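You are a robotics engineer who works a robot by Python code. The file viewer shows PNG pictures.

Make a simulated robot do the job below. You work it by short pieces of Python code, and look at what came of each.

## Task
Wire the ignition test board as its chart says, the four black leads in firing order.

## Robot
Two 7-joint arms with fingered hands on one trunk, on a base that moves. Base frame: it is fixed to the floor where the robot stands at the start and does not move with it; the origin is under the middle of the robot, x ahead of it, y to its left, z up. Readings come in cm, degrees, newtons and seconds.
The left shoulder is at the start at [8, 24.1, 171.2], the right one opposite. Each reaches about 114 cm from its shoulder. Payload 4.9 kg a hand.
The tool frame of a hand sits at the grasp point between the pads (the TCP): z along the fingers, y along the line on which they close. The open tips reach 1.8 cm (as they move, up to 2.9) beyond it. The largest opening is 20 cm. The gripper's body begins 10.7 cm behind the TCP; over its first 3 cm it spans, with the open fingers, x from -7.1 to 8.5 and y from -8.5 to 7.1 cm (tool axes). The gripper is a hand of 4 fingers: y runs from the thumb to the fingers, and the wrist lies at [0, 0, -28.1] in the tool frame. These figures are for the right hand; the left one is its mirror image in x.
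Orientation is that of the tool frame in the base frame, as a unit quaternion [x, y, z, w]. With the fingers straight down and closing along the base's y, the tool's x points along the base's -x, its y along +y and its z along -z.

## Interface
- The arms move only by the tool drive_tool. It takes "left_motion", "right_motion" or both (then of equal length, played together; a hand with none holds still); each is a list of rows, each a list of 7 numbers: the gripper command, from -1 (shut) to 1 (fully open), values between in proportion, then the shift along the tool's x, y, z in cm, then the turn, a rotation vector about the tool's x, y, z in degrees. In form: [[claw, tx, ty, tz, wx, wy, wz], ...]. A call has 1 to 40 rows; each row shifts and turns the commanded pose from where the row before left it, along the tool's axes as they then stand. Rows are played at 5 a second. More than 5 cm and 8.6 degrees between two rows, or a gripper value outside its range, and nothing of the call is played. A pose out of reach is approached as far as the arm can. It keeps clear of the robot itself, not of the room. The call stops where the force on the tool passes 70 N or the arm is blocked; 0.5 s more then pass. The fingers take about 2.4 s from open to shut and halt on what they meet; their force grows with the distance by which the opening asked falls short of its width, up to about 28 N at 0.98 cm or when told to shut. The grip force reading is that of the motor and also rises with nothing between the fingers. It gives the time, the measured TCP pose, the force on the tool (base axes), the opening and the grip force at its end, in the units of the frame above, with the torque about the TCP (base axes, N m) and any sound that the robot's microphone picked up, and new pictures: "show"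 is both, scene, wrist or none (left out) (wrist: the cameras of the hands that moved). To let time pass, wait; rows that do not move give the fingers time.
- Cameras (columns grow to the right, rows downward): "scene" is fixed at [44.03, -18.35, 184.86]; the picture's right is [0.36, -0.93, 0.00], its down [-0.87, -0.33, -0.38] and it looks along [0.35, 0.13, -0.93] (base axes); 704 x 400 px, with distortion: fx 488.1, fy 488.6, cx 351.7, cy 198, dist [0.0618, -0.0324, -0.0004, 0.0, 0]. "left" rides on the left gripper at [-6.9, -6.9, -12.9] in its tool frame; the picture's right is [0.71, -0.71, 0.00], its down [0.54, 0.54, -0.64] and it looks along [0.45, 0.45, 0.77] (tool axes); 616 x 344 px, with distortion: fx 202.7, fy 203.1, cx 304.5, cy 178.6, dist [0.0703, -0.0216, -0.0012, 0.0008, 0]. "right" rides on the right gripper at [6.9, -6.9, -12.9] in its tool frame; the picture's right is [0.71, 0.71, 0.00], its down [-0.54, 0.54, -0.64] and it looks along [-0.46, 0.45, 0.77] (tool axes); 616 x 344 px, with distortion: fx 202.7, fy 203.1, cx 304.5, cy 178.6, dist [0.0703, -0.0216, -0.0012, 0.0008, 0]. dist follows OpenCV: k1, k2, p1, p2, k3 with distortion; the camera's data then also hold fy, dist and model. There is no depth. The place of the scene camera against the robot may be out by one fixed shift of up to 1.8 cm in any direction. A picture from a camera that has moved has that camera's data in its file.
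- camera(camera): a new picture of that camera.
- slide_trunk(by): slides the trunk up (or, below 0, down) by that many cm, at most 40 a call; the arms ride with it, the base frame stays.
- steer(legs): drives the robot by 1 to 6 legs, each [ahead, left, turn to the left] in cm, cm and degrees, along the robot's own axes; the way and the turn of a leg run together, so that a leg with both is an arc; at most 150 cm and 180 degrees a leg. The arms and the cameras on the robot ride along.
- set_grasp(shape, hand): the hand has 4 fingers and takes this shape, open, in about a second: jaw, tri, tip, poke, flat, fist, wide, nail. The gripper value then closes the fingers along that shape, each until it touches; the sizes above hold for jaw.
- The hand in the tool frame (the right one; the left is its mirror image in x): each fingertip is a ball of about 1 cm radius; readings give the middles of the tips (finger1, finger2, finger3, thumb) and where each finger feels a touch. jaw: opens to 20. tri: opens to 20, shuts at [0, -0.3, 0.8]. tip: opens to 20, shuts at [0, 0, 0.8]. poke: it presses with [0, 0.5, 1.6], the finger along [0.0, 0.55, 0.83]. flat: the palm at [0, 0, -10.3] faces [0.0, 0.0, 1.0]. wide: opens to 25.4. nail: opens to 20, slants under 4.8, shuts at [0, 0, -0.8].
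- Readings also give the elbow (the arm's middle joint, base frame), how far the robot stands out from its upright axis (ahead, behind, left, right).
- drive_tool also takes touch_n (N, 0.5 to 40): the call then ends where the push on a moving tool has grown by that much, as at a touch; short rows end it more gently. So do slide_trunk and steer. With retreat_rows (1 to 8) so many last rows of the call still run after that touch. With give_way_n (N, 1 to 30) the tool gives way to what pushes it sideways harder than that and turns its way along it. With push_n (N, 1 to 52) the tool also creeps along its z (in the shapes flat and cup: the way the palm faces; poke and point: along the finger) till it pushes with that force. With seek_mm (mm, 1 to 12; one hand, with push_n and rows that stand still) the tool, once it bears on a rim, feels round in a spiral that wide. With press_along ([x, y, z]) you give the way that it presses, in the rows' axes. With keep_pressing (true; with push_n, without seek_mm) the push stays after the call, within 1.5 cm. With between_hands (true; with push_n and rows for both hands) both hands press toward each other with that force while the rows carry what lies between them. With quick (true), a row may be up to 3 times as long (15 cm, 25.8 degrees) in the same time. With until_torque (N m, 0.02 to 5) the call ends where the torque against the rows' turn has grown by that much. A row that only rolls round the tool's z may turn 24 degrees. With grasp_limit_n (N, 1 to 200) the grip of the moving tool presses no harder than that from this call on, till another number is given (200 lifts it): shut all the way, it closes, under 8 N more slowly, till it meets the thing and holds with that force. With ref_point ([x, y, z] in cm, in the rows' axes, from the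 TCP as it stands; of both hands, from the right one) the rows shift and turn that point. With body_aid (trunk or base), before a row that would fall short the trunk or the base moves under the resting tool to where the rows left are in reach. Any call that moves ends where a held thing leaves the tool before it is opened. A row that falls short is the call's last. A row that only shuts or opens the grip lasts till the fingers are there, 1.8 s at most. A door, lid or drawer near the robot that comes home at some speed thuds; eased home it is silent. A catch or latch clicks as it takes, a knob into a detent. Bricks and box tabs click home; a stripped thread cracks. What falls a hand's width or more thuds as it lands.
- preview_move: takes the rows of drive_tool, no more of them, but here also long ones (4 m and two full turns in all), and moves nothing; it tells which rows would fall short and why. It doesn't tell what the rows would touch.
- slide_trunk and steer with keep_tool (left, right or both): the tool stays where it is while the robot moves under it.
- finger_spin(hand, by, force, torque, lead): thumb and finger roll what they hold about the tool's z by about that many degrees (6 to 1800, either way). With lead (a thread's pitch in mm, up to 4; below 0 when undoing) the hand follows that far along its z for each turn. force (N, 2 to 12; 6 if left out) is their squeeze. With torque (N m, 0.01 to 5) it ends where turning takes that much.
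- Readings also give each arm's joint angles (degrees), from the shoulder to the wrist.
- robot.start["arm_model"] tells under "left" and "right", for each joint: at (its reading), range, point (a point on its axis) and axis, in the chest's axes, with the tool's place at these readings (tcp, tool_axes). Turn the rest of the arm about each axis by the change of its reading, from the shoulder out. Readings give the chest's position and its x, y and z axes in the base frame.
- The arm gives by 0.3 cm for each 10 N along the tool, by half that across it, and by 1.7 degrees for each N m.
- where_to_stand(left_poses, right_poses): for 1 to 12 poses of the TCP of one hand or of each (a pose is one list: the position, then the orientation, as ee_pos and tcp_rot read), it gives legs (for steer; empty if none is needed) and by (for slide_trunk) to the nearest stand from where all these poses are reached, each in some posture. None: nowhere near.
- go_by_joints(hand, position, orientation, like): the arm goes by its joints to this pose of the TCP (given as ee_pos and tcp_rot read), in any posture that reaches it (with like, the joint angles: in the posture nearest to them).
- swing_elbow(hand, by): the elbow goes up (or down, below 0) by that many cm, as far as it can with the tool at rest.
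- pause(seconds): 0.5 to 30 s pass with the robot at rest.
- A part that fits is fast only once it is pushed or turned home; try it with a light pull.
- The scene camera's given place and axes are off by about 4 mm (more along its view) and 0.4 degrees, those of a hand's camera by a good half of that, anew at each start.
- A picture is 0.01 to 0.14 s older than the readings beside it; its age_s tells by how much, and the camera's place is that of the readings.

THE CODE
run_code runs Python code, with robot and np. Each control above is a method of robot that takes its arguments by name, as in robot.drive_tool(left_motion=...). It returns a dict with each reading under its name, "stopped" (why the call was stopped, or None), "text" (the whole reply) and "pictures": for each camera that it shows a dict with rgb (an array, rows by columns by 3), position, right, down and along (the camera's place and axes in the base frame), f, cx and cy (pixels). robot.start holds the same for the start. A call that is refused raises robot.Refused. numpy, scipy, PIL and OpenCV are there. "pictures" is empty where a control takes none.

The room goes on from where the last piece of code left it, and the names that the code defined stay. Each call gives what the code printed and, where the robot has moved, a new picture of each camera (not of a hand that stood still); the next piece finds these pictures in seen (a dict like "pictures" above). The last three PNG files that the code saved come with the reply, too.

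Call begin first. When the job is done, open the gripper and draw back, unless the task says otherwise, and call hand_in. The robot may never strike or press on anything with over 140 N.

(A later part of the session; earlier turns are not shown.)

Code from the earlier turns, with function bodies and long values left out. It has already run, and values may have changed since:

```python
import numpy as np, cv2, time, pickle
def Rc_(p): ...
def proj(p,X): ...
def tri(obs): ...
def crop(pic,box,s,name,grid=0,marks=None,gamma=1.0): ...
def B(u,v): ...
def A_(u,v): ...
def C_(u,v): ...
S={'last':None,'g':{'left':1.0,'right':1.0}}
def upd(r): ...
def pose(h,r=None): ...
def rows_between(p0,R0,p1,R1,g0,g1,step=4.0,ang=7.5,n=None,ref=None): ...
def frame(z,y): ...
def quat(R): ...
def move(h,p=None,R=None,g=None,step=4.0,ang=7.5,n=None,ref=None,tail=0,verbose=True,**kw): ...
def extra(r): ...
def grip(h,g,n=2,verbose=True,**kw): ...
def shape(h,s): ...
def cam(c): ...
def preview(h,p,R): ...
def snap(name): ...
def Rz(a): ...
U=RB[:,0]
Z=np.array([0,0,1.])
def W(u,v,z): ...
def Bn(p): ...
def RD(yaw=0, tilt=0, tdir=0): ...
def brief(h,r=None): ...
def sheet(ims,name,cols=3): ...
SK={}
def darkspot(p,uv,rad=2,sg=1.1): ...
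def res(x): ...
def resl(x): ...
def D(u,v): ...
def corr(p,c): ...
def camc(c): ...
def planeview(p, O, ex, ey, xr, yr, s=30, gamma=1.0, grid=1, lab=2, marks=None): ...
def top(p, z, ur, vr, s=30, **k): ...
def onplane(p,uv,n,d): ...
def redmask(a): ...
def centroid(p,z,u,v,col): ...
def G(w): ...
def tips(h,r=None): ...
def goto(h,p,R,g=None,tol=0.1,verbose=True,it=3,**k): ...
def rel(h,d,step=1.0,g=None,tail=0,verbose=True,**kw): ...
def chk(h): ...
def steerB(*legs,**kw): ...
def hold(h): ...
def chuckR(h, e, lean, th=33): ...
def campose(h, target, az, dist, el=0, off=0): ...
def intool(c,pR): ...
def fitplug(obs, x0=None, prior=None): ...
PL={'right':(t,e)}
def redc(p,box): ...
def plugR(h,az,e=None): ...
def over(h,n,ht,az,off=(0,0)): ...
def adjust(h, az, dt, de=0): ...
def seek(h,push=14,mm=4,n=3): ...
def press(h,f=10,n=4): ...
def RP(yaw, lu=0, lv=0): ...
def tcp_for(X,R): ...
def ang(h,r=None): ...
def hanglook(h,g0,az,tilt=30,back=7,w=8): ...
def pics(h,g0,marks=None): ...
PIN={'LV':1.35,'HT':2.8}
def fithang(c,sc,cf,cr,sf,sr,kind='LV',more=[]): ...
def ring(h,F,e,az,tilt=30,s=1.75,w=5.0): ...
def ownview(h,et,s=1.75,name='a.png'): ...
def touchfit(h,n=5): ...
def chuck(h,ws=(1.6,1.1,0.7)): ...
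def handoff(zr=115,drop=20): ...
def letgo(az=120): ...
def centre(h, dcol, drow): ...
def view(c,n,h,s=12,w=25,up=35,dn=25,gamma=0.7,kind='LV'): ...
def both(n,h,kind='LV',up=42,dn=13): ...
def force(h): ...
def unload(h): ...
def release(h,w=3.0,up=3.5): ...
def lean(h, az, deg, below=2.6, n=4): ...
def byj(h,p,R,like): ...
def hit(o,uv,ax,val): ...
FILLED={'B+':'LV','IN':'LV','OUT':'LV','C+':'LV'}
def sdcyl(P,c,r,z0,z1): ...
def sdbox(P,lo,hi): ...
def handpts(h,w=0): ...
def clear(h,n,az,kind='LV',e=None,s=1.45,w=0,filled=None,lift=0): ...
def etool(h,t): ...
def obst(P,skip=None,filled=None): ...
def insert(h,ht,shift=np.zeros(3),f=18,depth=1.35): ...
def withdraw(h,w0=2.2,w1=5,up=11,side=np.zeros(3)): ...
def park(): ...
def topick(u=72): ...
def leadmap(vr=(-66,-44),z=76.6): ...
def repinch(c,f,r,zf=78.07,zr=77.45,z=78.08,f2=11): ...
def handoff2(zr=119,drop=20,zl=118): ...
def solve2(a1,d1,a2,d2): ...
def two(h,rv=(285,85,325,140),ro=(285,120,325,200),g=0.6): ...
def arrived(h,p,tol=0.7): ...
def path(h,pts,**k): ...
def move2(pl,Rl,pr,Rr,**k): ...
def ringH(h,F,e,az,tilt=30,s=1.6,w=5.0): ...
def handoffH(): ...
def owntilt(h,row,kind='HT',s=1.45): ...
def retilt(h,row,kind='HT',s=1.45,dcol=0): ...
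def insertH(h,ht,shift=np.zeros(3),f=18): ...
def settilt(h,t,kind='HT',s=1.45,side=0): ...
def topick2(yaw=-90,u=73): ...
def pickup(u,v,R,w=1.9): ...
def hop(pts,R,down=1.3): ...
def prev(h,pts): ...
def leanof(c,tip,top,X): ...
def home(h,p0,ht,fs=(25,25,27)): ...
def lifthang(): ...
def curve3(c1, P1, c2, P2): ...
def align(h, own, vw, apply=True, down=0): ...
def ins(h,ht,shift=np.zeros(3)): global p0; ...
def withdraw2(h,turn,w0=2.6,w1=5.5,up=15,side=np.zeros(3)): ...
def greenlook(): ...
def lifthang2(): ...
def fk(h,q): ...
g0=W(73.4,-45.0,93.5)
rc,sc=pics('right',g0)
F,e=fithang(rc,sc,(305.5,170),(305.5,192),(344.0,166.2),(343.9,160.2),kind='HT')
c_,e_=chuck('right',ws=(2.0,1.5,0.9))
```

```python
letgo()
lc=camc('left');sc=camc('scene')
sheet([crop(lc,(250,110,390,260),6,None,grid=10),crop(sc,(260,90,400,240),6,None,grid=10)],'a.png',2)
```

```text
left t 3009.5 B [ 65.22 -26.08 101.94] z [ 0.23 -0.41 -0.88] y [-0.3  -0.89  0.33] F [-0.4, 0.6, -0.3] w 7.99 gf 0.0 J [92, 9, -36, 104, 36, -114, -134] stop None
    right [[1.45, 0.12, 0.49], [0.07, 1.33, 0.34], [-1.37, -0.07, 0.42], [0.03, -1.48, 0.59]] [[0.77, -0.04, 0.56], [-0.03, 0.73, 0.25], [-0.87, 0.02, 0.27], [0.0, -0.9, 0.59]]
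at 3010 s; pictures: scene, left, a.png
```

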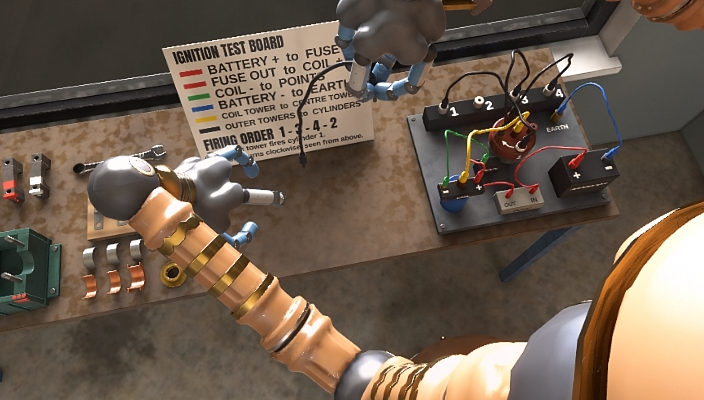

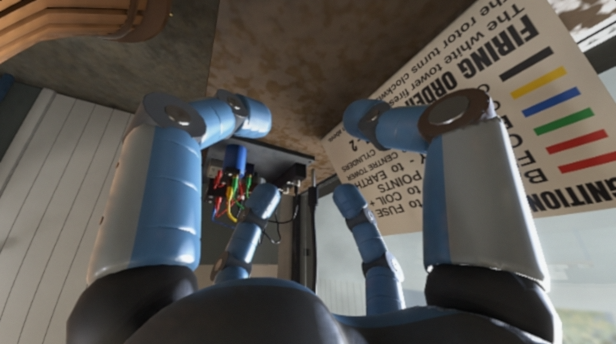

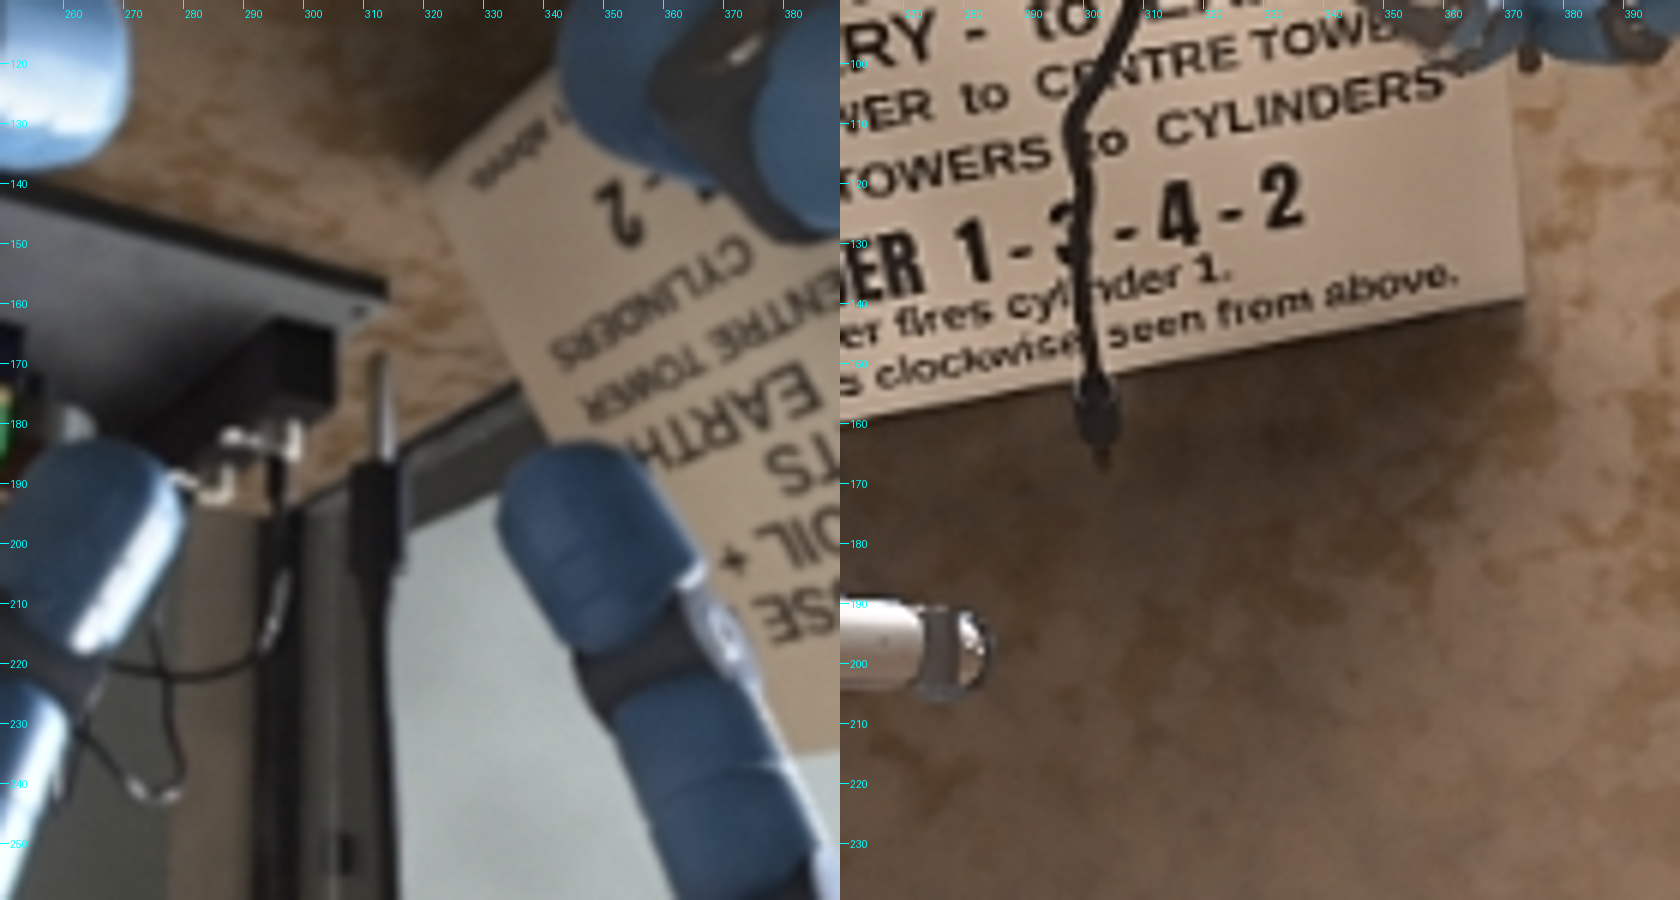

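```python
g0=tri([(lc,(312.3,195.5)),(sc,(302.5,158))])[0];print(Bn(g0))
hanglook('left',g0,120,back=8)
r=upd(robot.pause(seconds=8))
lc,sc=pics('left',g0)
```

```text
[ 72.85 -37.16 100.  ]
left t 3011.3 B [ 68.7  -29.83 101.72] z [ 0.25 -0.44 -0.86] y [-0.31 -0.88  0.36] F [0.3, -0.5, 0.0] w 8.05 gf 0.2 J [88, 9, -37, 104, 38, -111, -129] stop None
at 3019 s; pictures: scene, left, a.png
```

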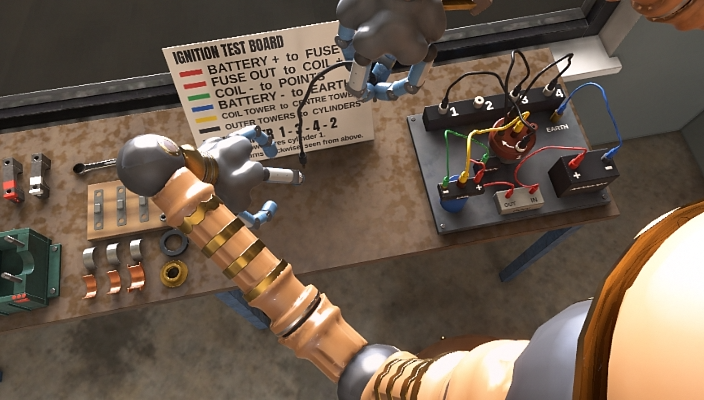

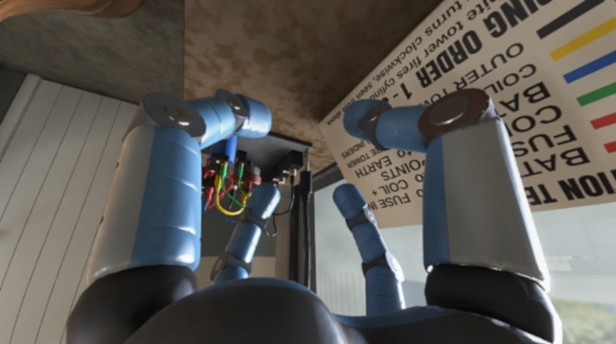

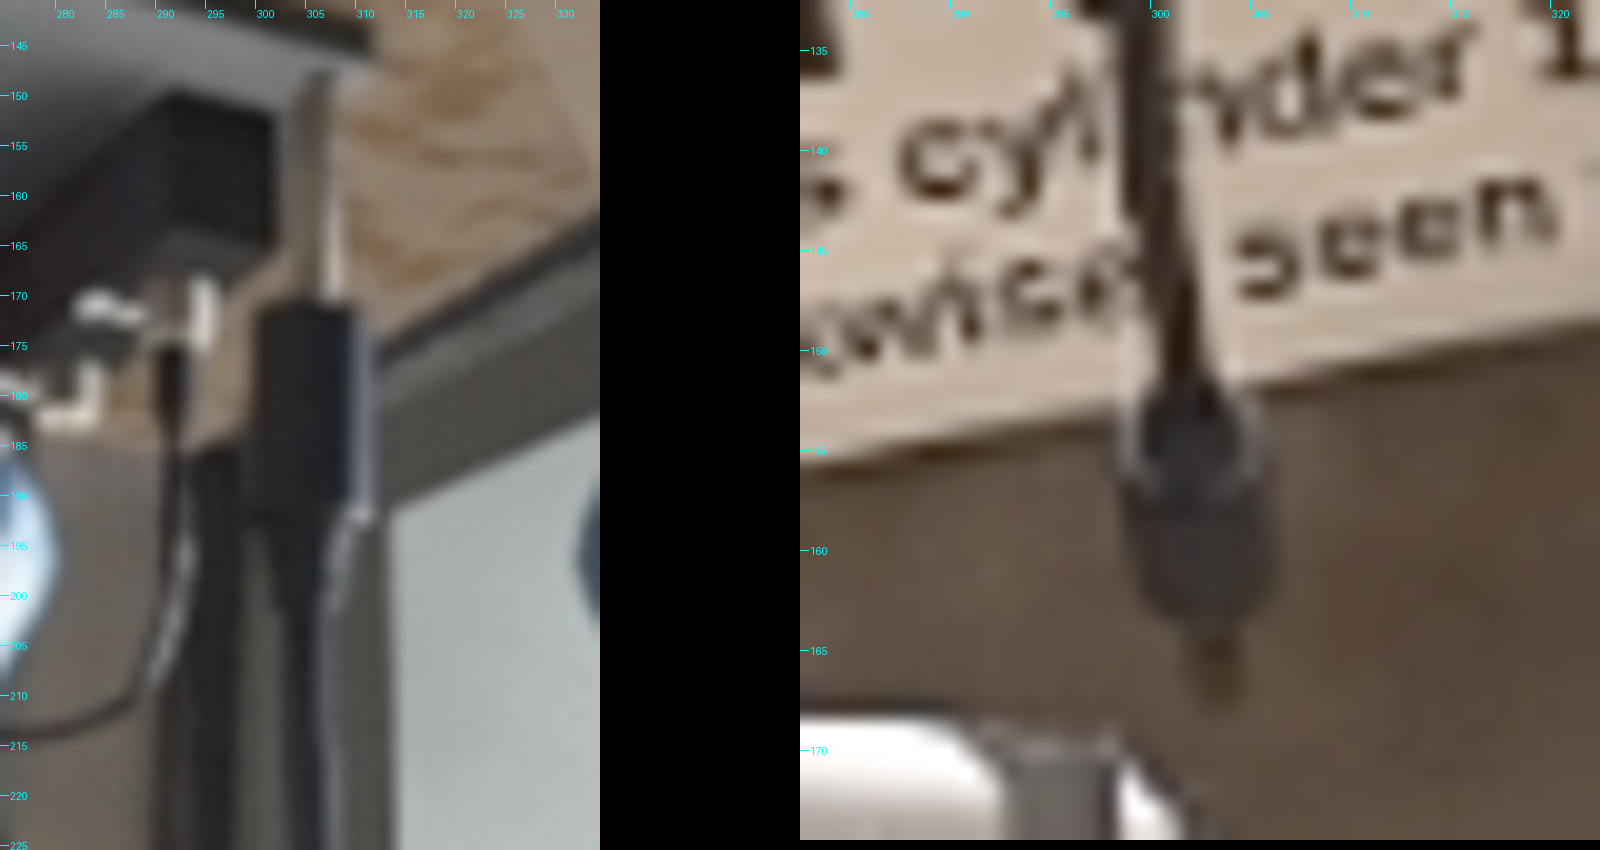

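```python
F,e=fithang(lc,sc,(305.9,170.7),(305.7,192.3),(302.9,160.9),(302.1,154.8),kind='HT')
lt=np.degrees(np.arcsin(-e@(Rz(125)@U)));print(lt)
im=ringH('left',F+0.5*(Rz(125)@U),e,125,tilt=29-lt,s=1.7)
```

```text
front [ 72.97 -37.11  98.6 ] e [-0.01 -0.02  1.  ] [ 0.24  0.07 -0.48 -0.2   0.21  0.36 -0.43 -0.73]
0.674979578001019
rel [ 0.33  0.36 -0.87] 29.0
left t 3023.4 B [ 72.44 -36.61 101.1 ] z [ 0.27 -0.39 -0.88] y [-0.23 -0.91  0.34] F [-1.0, -0.3, 0.2] w 5.01 gf 0.1 J [82, 5, -40, 107, 33, -105, -119] stop None
want front/rear rows [146.78 176.44] px/cm 11.1
at 3025 s; pictures: scene, left, a.png
```

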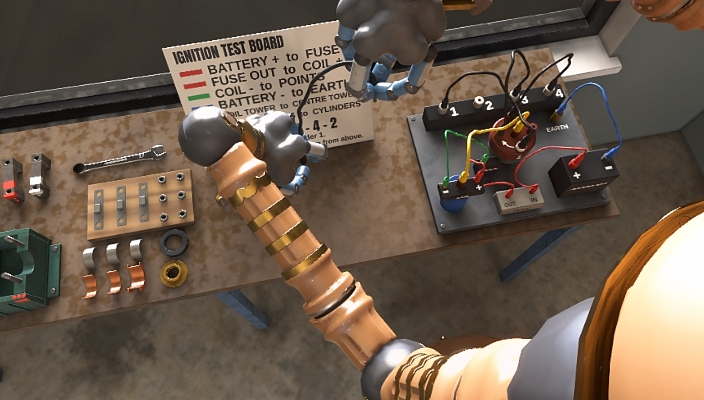

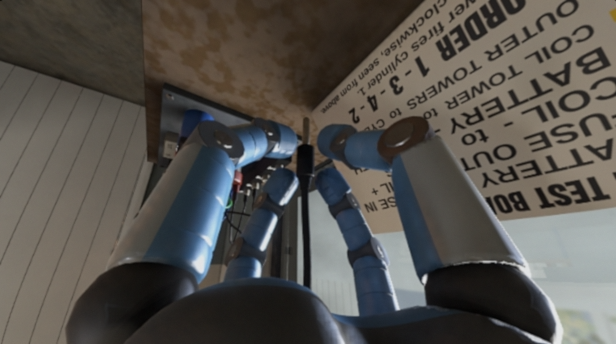

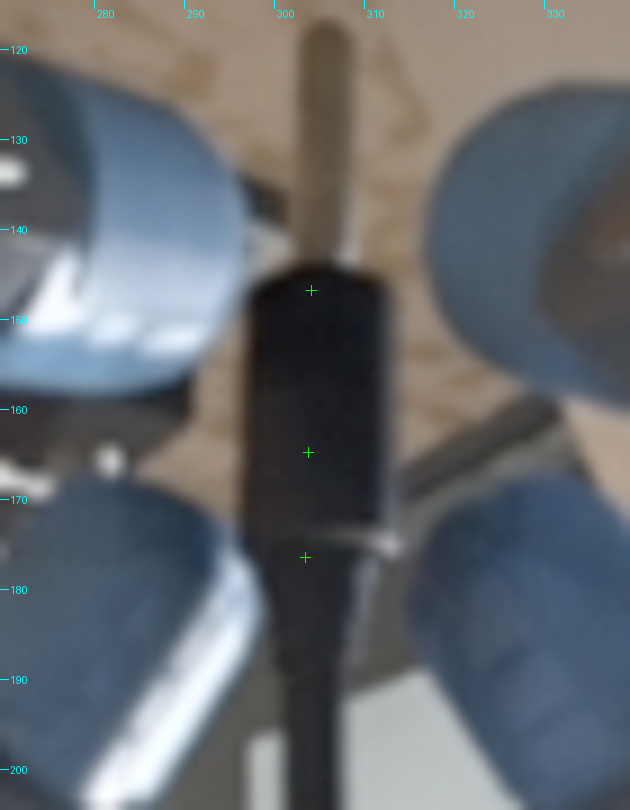

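```python
centre('left',-1.3,0)
c_,e_=chuck('left',ws=(2.0,1.5,0.9))
PL['left']=(c_-(PIN['HT']+1.45)*e_,e_)
im=ownview('left',e_,1.45)
for t in (4,8,12):
    print(t,[(az,)+clear('right','tR',az,w=0.12,e=etool('right',t)) for az in (-106,-103,-100,-90,-80,-77)])
r=move2(W(72,-46,108),chuckR('left',Z,Rz(115)@U,22),W(70,-64,123),chuckR('right',Z,Rz(-95)@U,10),step=2);chk('left');chk('right')
```

```text
left touching [ True  True  True  True] gf 28.3 tips [-1.49  0.04  0.59 -0.08  1.37  0.51  1.25 -0.03  0.52 -0.06 -1.53  0.54] 
   centre [-0.12 -0.04  0.51] e [ 0.26  0.24 -0.93] tilt 20.8
want front/rear rows [149.69 177.29] px/cm 10.4
4 [(-106, 0.15, 'plug ctr', 'f1.0'), (-103, 0.13, 'plug t1', 'f1.1'), (-100, 0.03, 'plug t1', 'f1.1'), (-90, -0.09, 'plug t1', 'f1.1'), (-80, 0.02, 'plug tF', 'f2.1'), (-77, 0.13, 'plug tF', 'f2.1')]
8 [(-106, 0.27, 'plug ctr', 'f1.0'), (-103, 0.25, 'plug t1', 'f1.1'), (-100, 0.18, 'plug t1', 'f1.1'), (-90, 0.16, 'plug t1', 'f1.1'), (-80, 0.18, 'plug tF', 'f2.1'), (-77, 0.25, 'plug tF', 'f2.1')]
12 [(-106, 0.39, 'plug ctr', 'f1.0'), (-103, 0.4, 'plug t1', 'f1.1'), (-100, 0.37, 'plug t1', 'f1.1'), (-90, 0.43, 'plug t1', 'f1.1'), (-80, 0.37, 'plug tF', 'f2.1'), (-77, 0.4, 'plug tF', 'f2.1')]
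left t 3033.9 B [ 71.99 -45.94 107.85] z [ 0.16 -0.34 -0.93] y [-0.36 -0.89  0.27] F [0.9, -0.2, 0.1] w 2.01 gf 28.1 J [76, 8, -48, 118, 31, -115, -109] stop None
right t 3033.9 B [ 70.11 -63.98 123.17] z [ 0.02  0.17 -0.99] y [-0.64  0.76  0.12] F [0.1, 0.2, -0.1] w 2.13 gf 28.1 J [2, 61, -70, 97, 63, -101, -57] stop None
    left [[-1.49, 0.04, 0.59], [-0.01, 1.38, 0.5], [1.38, 0.04, 0.54], [-0.06, -1.53, 0.54]] [[-0.8, -0.14, 0.72], [-0.14, 0.75, 0.23], [0.67, 0.03, 0.33], [0.09, -0.84, 0.71]]
    right [[1.45, 0.12, 0.49], [0.07, 1.33, 0.34], [-1.37, -0.07, 0.42], [0.03, -1.48, 0.59]] [[0.73, -0.02, 0.7], [0.03, 0.77, 0.24], [-0.83, -0.03, 0.3], [-0.07, -0.93, 0.6]]
at 3034 s; pictures: scene, right, left, a.png
```

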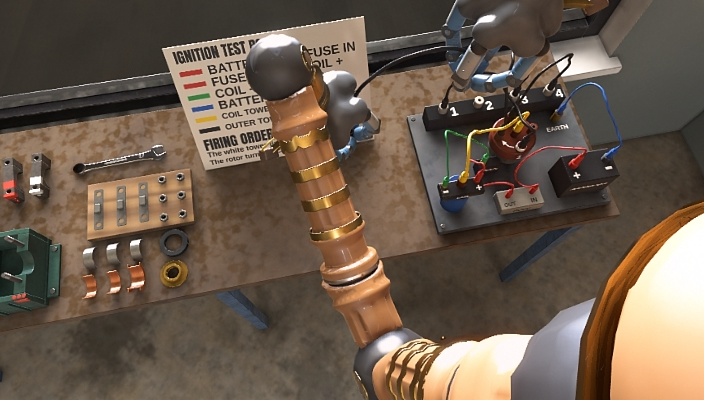

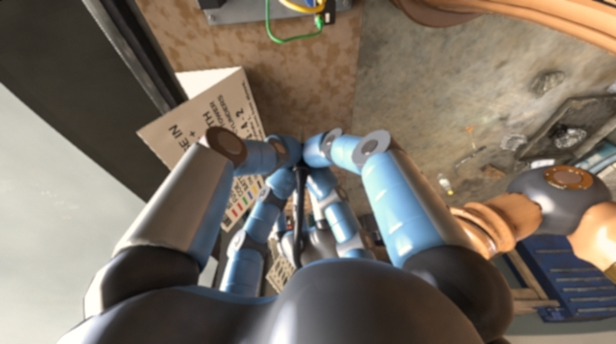

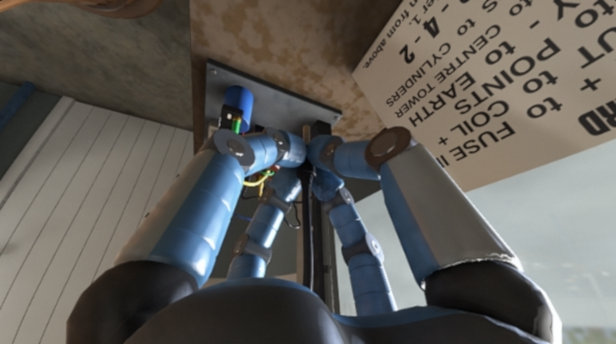

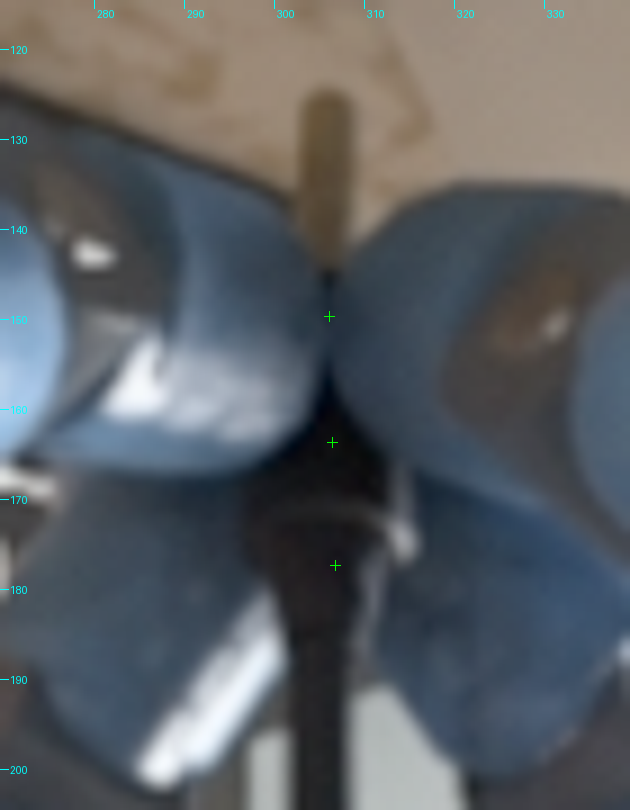

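```python
r=upd(robot.swing_elbow(hand='left',by=4));brief('left')
settilt('right',9)
pR,RR=over('right','tR',1.0,-104);print(Bn(pR))
r=move2(W(67,-60,113),chuckR('left',Z,Rz(125)@U,28),W(73,-80,120),RR,step=2);chk('left');chk('right')
r=move2(W(63,-70,113),chuckR('left',Z,Rz(140)@U,34),pR+W(0,-2,19),RR,step=2);chk('left');chk('right')
pv,Rv=campose('left',SK['tR'],160,35,30,22);print(Bn(pv))
prev('left',[(pv,Rv)])
rc=camc('right');sc=camc('scene')
sheet([crop(rc,(230,0,390,135),6,None,grid=10,marks=proj(rc,[SK['tR']])),crop(sc,(470,40,590,175),6,None,grid=10)],'a.png',2)
```

```text
left t 3035.8 B [ 71.97 -45.97 107.84] z [ 0.16 -0.34 -0.93] y [-0.36 -0.9   0.26] F [0.0, -0.8, -0.9] w 2.0 gf 27.6 J [101, 25, -84, 118, 46, -103, -93] stop None
[ 76.84 -88.5   94.72]
left t 3038.3 B [ 66.91 -60.1  113.25] z [ 0.27 -0.39 -0.88] y [-0.22 -0.92  0.33] F [0.0, 0.8, 0.2] w 2.01 gf 27.8 J [101, 38, -106, 135, 47, -88, -56] stop None
right t 3038.3 B [ 72.78 -80.01 119.89] z [ 0.04  0.15 -0.99] y [-0.52  0.85  0.11] F [0.3, -0.5, -0.1] w 2.13 gf 27.9 J [20, 56, -73, 102, 61, -101, -61] stop None
    left [[-1.38, 0.04, 0.47], [-0.01, 1.38, 0.5], [1.38, 0.04, 0.54], [0.04, -1.4, 0.64]] [[-0.73, -0.07, 0.57], [-0.05, 0.81, 0.42], [0.75, 0.0, 0.35], [0.01, -0.87, 0.7]]
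    right [[1.45, 0.12, 0.49], [0.07, 1.33, 0.34], [-1.37, -0.07, 0.42], [0.03, -1.48, 0.59]] [[0.79, -0.01, 0.62], [-0.02, 0.7, 0.26], [-0.82, -0.03, 0.33], [0.01, -0.89, 0.64]]
left t 3040.6 B [ 62.97 -70.1  112.84] z [ 0.43 -0.36 -0.83] y [-0.01 -0.92  0.4 ] F [-1.1, -1.1, -0.8] w 1.98 gf 28.1 J [91, 43, -122, 142, 22, -80, -18] stop None
right t 3040.6 B [ 76.87 -90.52 113.8 ] z [ 0.04  0.15 -0.99] y [-0.52  0.85  0.11] F [0.5, 0.4, -0.7] w 2.13 gf 28.1 J [30, 54, -76, 96, 59, -96, -75] stop None
    left [[-1.38, 0.04, 0.47], [-0.01, 1.38, 0.5], [1.38, 0.04, 0.54], [0.1, -1.38, 0.5]] [[-0.85, -0.14, 0.61], [0.02, 0.75, 0.35], [0.88, 0.05, 0.44], [0.01, -0.79, 0.68]]
    right [[1.45, 0.12, 0.49], [0.07, 1.33, 0.34], [-1.37, -0.07, 0.42], [0.03, -1.48, 0.59]] [[0.85, -0.01, 0.57], [0.0, 0.69, 0.34], [-0.8, -0.05, 0.31], [-0.01, -0.9, 0.58]]
[ 63.35 -83.53 103.47]
left 3 every row is in reach
left fingertips at the last pose, as now bent (base frame): [[97.6, -38.7, 102.4], [99.1, -38.4, 103.7], [98.6, -36.5, 103.7], [97.2, -36.8, 102.4]]
at 3041 s; pictures: scene, right, left, a.png
```

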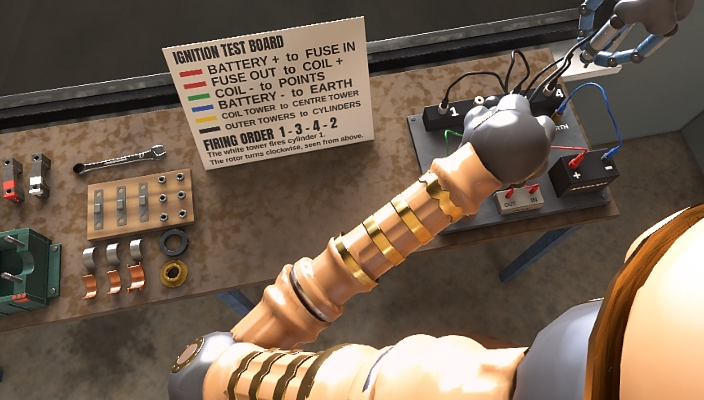

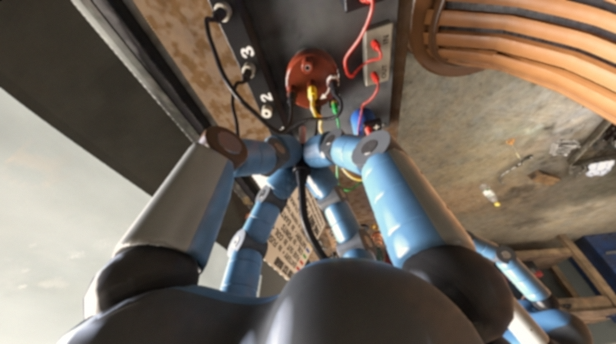

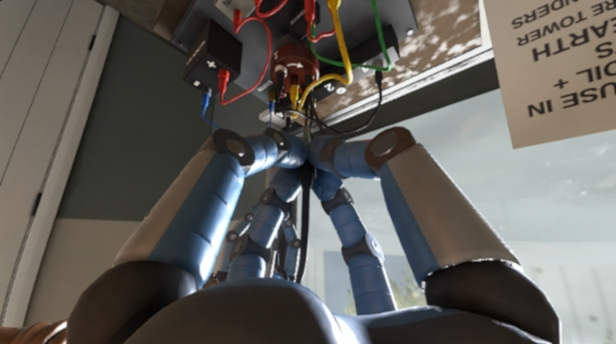

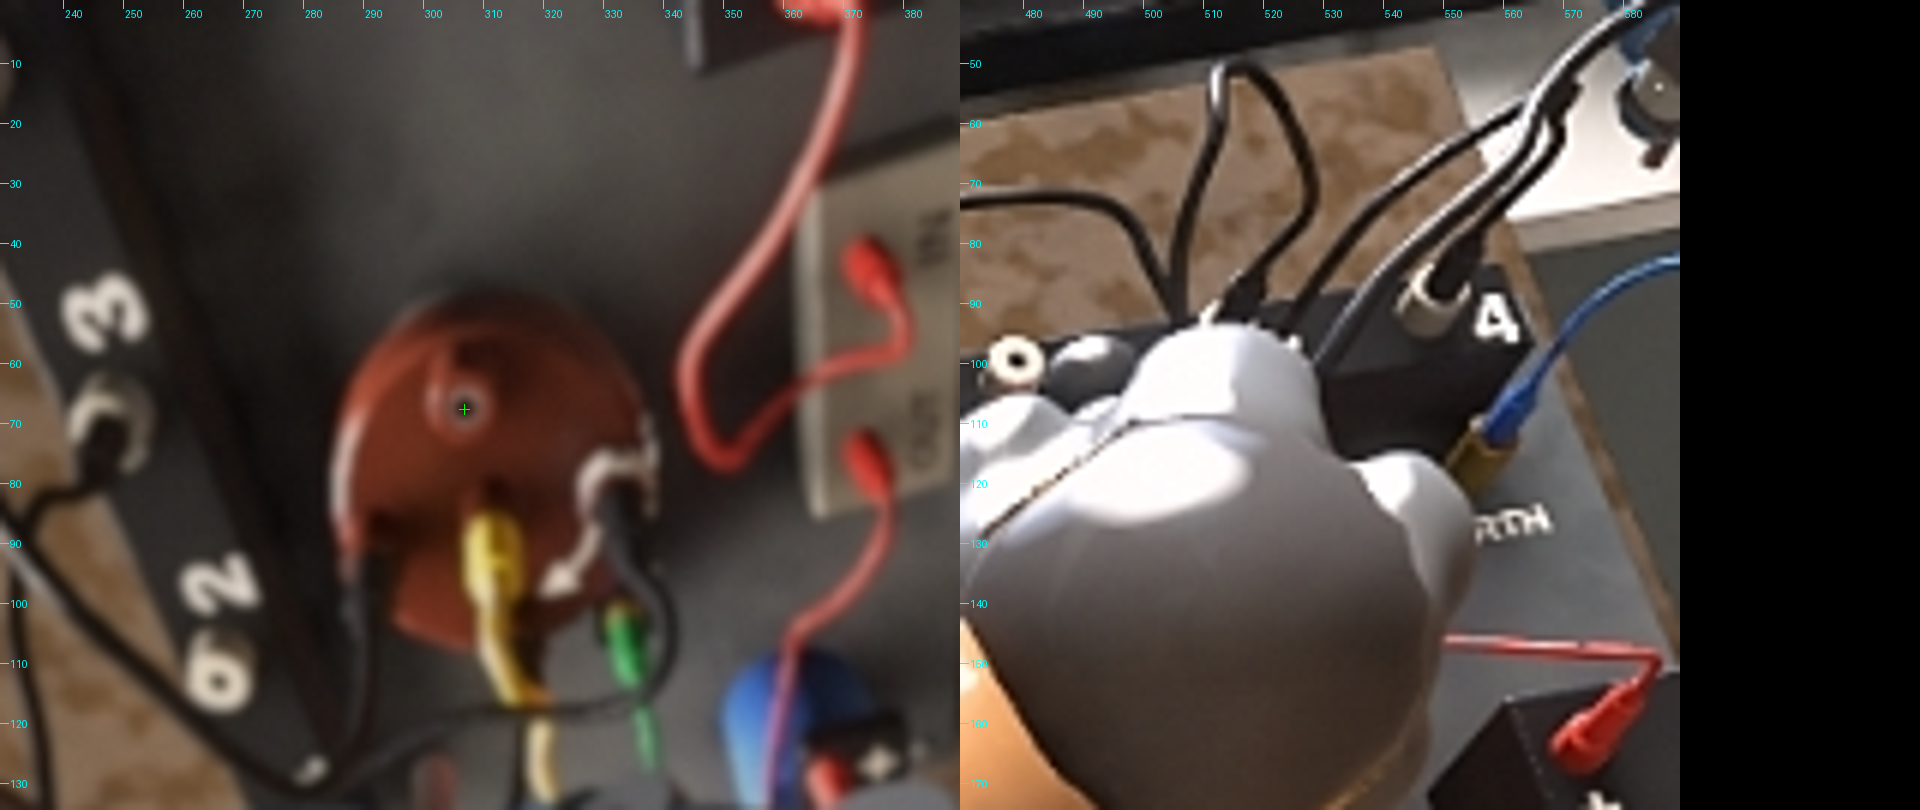

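```python
r=move2(pv+W(-1,3,4),Rv,pR+W(-0.3,-1.5,9),RR,step=1.5,ang=3,touch_n=8);chk('left');chk('right')
r=move2(pv,Rv,pR+W(0,-1,3),RR,step=1.0,ang=3,touch_n=8);chk('left');chk('right')
r=path('right',[(pR+W(0,0,0.5),RR)],step=0.5,touch_n=7)
goto('right',pR,RR,step=0.4,it=2,touch_n=6)
two('right',rv=(280,75,330,135),ro=(285,110,325,190))
```

```text
left t 3046.8 B [ 62.55 -80.33 107.4 ] z [ 0.63 -0.22 -0.74] y [ 0.25 -0.85  0.47] F [-0.6, -0.8, -0.2] w 1.98 gf 27.8 J [80, 29, -134, 131, -13, -85, 8] stop None
right t 3046.8 B [ 76.54 -89.8  103.72] z [ 0.03  0.15 -0.99] y [-0.51  0.85  0.11] F [0.0, -0.3, 0.0] w 2.13 gf 28.1 J [30, 49, -81, 89, 54, -88, -79] stop None
    left [[-1.38, 0.04, 0.47], [-0.01, 1.38, 0.5], [1.38, 0.04, 0.54], [0.1, -1.38, 0.5]] [[-0.84, -0.1, 0.67], [0.03, 0.83, 0.39], [0.77, -0.04, 0.38], [0.02, -0.77, 0.71]]
    right [[1.45, 0.12, 0.49], [0.07, 1.33, 0.34], [-1.37, -0.07, 0.42], [0.03, -1.48, 0.59]] [[0.81, 0.04, 0.61], [0.0, 0.65, 0.27], [-0.81, -0.01, 0.33], [-0.03, -0.93, 0.59]]
left t 3049.8 B [ 63.31 -83.46 103.47] z [ 0.63 -0.23 -0.74] y [ 0.25 -0.84  0.48] F [0.1, -0.1, -1.6] w 1.98 gf 27.5 J [78, 25, -133, 124, -15, -80, 9] stop None
right t 3049.8 B [ 76.85 -89.58  97.92] z [ 0.04  0.15 -0.99] y [-0.52  0.85  0.11] F [-0.2, 0.4, -0.2] w 2.13 gf 28.1 J [28, 46, -82, 83, 51, -83, -82] stop None
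    left [[-1.38, 0.04, 0.47], [-0.01, 1.38, 0.5], [1.38, 0.04, 0.54], [0.1, -1.38, 0.5]] [[-0.76, -0.04, 0.64], [0.02, 0.82, 0.35], [0.84, 0.02, 0.42], [0.02, -0.81, 0.68]]
    right [[1.45, 0.12, 0.49], [0.07, 1.33, 0.34], [-1.37, -0.07, 0.42], [0.03, -1.48, 0.59]] [[0.81, -0.04, 0.59], [-0.05, 0.65, 0.34], [-0.81, -0.1, 0.28], [-0.04, -0.87, 0.61]]
right t 3051.8 B [ 76.89 -88.52  95.14] z [ 0.04  0.15 -0.99] y [-0.52  0.85  0.11] F [0.3, 0.3, 0.6] w 2.13 gf 28.0 J [26, 45, -83, 79, 50, -80, -83] stop None
right t 3055.2 B [ 76.88 -88.43  94.63] z [ 0.03  0.15 -0.99] y [-0.52  0.85  0.11] F [0.5, -1.6, -0.1] w 2.13 gf 28.1 J [26, 45, -83, 79, 50, -80, -83] stop None
right az: viewer 70 own 166
at 3055 s; pictures: scene, right, left, a.png
```

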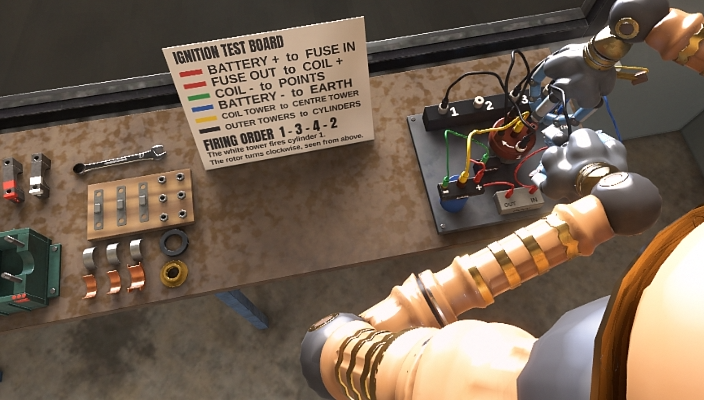

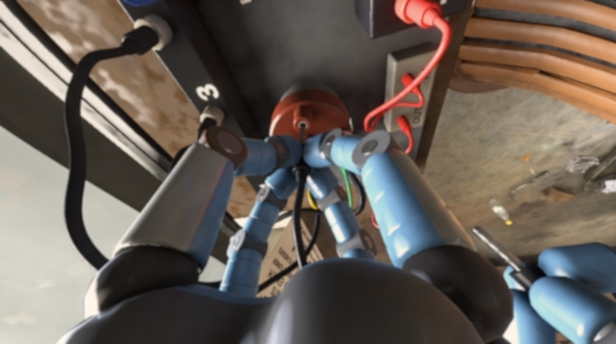

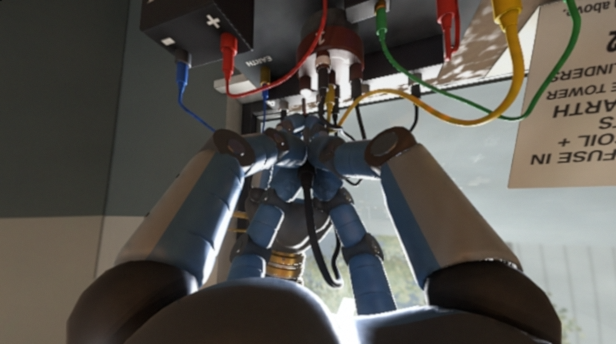

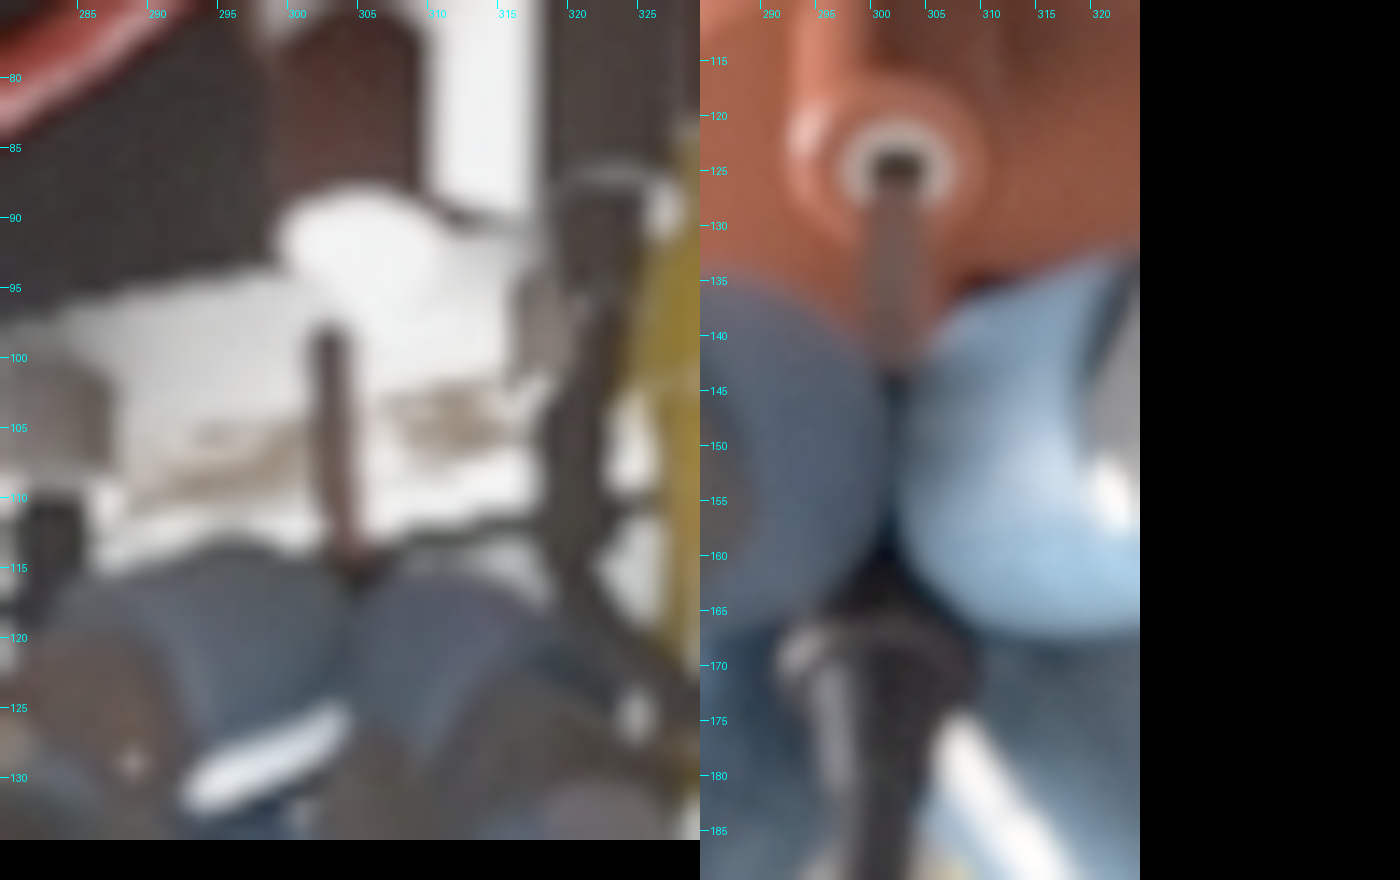

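```python
L,T,ht=align('right',((302.4,124.8),(302.4,129),(301.2,171)),((304.7,91.7),(303.0,97.6),(303.8,113)),down=0.4)
two('right',rv=(285,75,325,130),ro=(285,110,325,190))
```

```text
hole [ 77.01 -88.28  88.39] [0.12 0.12]
[(164, -0.8, 0.01), (72, 3.1, -0.32)]
lean [1.62 2.73 0.  ] axis off at hole [-0.1 -0.3  0. ] ht 0.9
right t 3056.9 B [ 76.72 -88.72  94.7 ] z [ 0.07  0.2  -0.98] y [-0.52  0.84  0.13] F [-0.8, 0.9, -0.4] w 2.13 gf 28.4 J [29, 44, -84, 81, 50, -77, -84] stop None
    right [[1.45, 0.12, 0.49], [0.07, 1.33, 0.34], [-1.37, -0.07, 0.42], [0.03, -1.48, 0.59]] [[0.8, 0.01, 0.56], [0.02, 0.68, 0.29], [-0.78, -0.02, 0.28], [-0.04, -0.96, 0.62]]
right az: viewer 70 own 166
at 3059 s; pictures: scene, right, a.png
```

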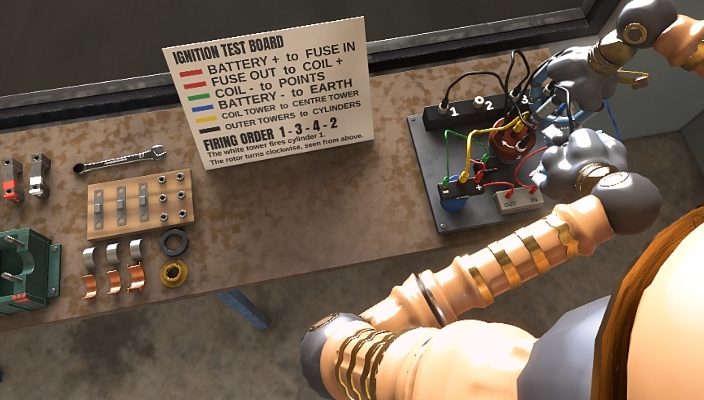

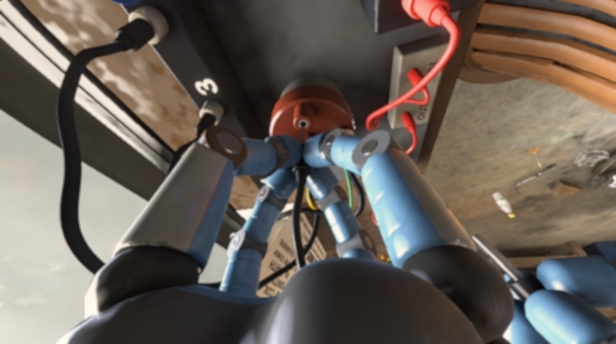

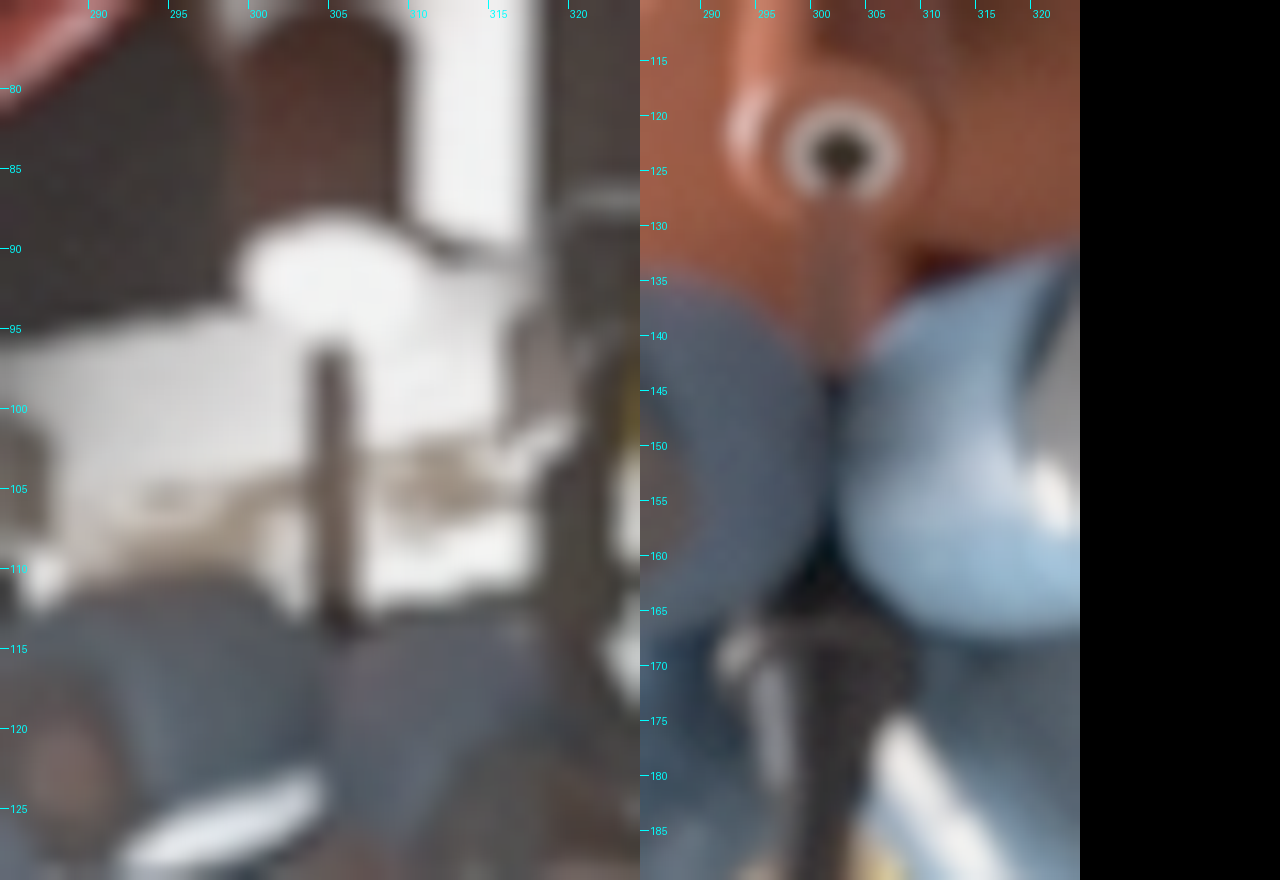

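```python
r=ins('right',0.65,solve2(70,-0.06,166,0.03))
chk('right')
two('right',rv=(285,75,325,130),ro=(285,110,325,190))
```

```text
touch at depth 0.91 True
right t 3065.1 B [ 76.93 -88.48  92.13] z [ 0.07  0.2  -0.98] y [-0.52  0.84  0.13] F [-0.3, -1.5, 4.5] w 2.13 gf 27.6 J [28, 43, -84, 77, 50, -74, -86] stop None
   went [ 0.06 -0.08 -0.58] [[0.85, 0.02, 0.56], [-0.03, 0.76, 0.24], [-0.83, 0.03, 0.31], [0.05, -0.83, 0.61]]
depth 1.49
right t 3069.2 B [ 76.84 -88.43  91.06] z [ 0.07  0.2  -0.98] y [-0.52  0.84  0.14] F [-0.6, -0.2, 12.1] w 2.15 gf 28.3 J [27, 42, -84, 76, 49, -73, -87] stop None
   went [-0.09  0.04 -1.06] [[0.82, -0.05, 0.62], [-0.03, 0.7, 0.3], [-0.8, 0.07, 0.38], [0.06, -0.85, 0.58]]
depth 2.56
right t 3073.3 B [ 76.87 -88.5   90.75] z [ 0.07  0.2  -0.98] y [-0.52  0.84  0.14] F [-1.5, -2.1, 23.3] w 2.15 gf 28.4 J [27, 42, -83, 75, 49, -73, -87] stop None
   >> heard: snap
   went [ 0.06 -0.03 -0.3 ] [[0.72, -0.03, 0.57], [-0.01, 0.72, 0.26], [-0.85, -0.02, 0.32], [-0.01, -0.75, 0.67]]
depth 2.87
    right [[1.45, 0.12, 0.49], [0.01, 1.32, 0.35], [-1.37, -0.07, 0.42], [0.03, -1.48, 0.59]] [[0.72, -0.03, 0.57], [-0.01, 0.72, 0.26], [-0.85, -0.02, 0.32], [-0.01, -0.75, 0.67]]
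right az: viewer 70 own 166
at 3073 s; pictures: scene, right, a.png
```

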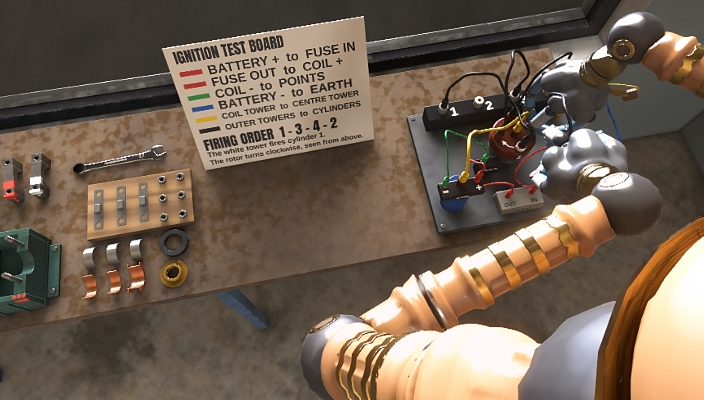

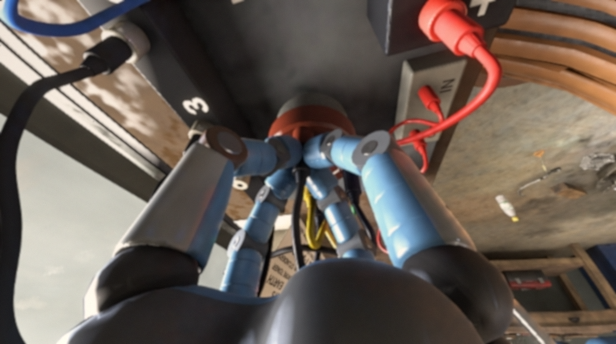

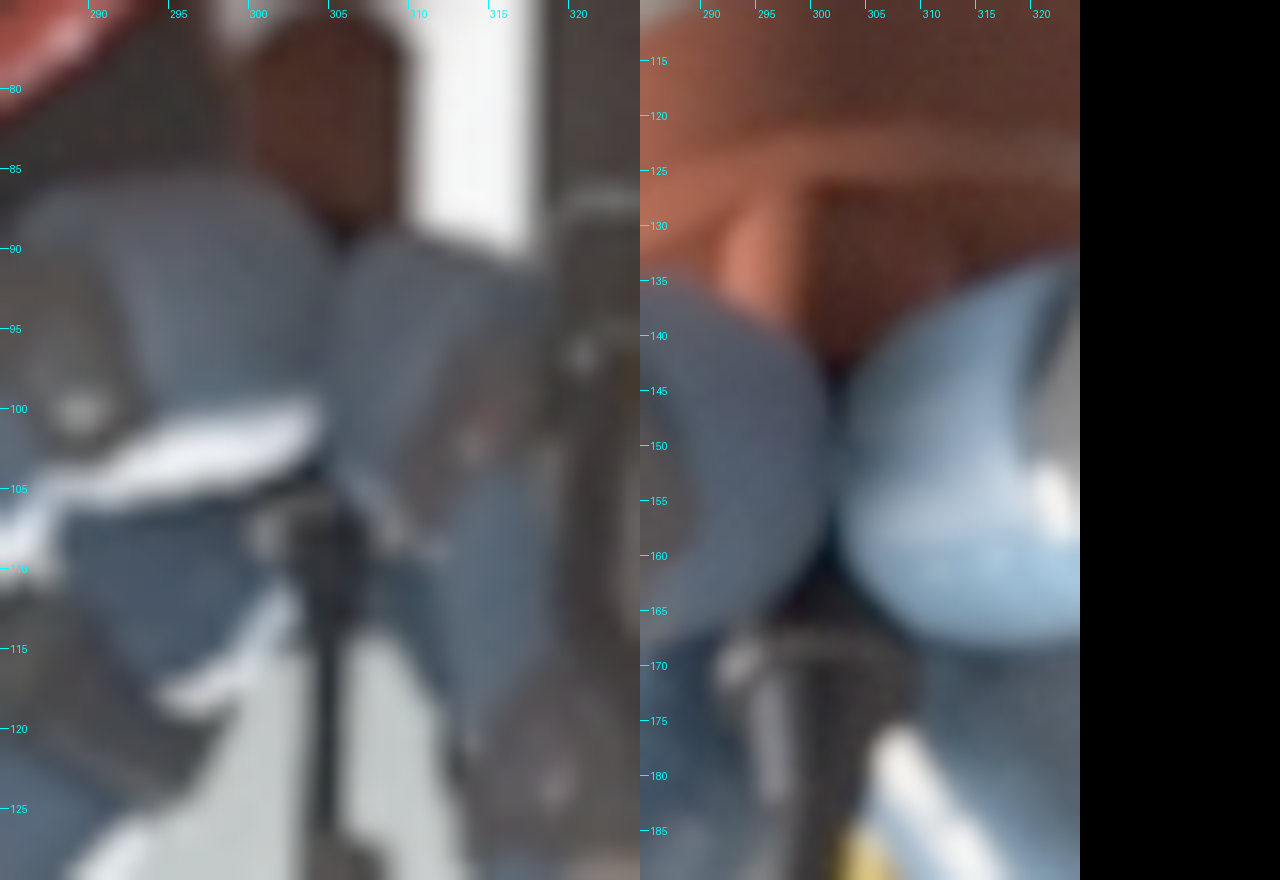

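```python
FILLED['tR']='HT'
unload('right')
r=path('left',[(W(64,-77,108),chuckR('left',Z,Rz(145)@U,38)),(W(73,-71.5,109.5),chuckR('left',Z,Rz(115)@U,32))],step=1.5,ang_=3,touch_n=5);chk('left')
r=withdraw('right',w0=2.55,w1=3.3,up=17,side=W(-0.5,-4,0))
if r['stopped'] and 'left the tool' in r['stopped']:
    r=rel('right',W(0,-3,109-pose('right')[0][2]),0.5,tail=1,touch_n=4);extra(r)
rc=camc('right');sc=camc('scene')
sheet([crop(rc,(200,20,420,210),4,None),crop(sc,(430,20,640,210),4,None)],'a.png',2)
```

```text
force [2.3 0.7 0.2]
left t 3088.0 B [ 73.1  -71.51 109.59] z [ 0.23 -0.48 -0.85] y [-0.38 -0.84  0.38] F [0.3, 0.1, 0.5] w 1.99 gf 27.5 J [70, 62, -110, 121, 53, -56, -39] stop None
    left [[-1.38, 0.04, 0.47], [-0.01, 1.38, 0.5], [1.38, 0.04, 0.54], [0.1, -1.38, 0.5]] [[-0.88, -0.1, 0.57], [-0.01, 0.76, 0.4], [0.7, -0.01, 0.38], [-0.02, -0.84, 0.61]]
force [2.6 2.1 0.4]
right t 3103.6 B [ 76.32 -92.53 110.32] z [ 0.07  0.2  -0.98] y [-0.52  0.84  0.14] F [-0.5, 0.3, 0.8] w 3.24 gf 0.0 J [35, 51, -78, 96, 57, -92, -80] stop None
at 3104 s; pictures: scene, right, left, a.png
```

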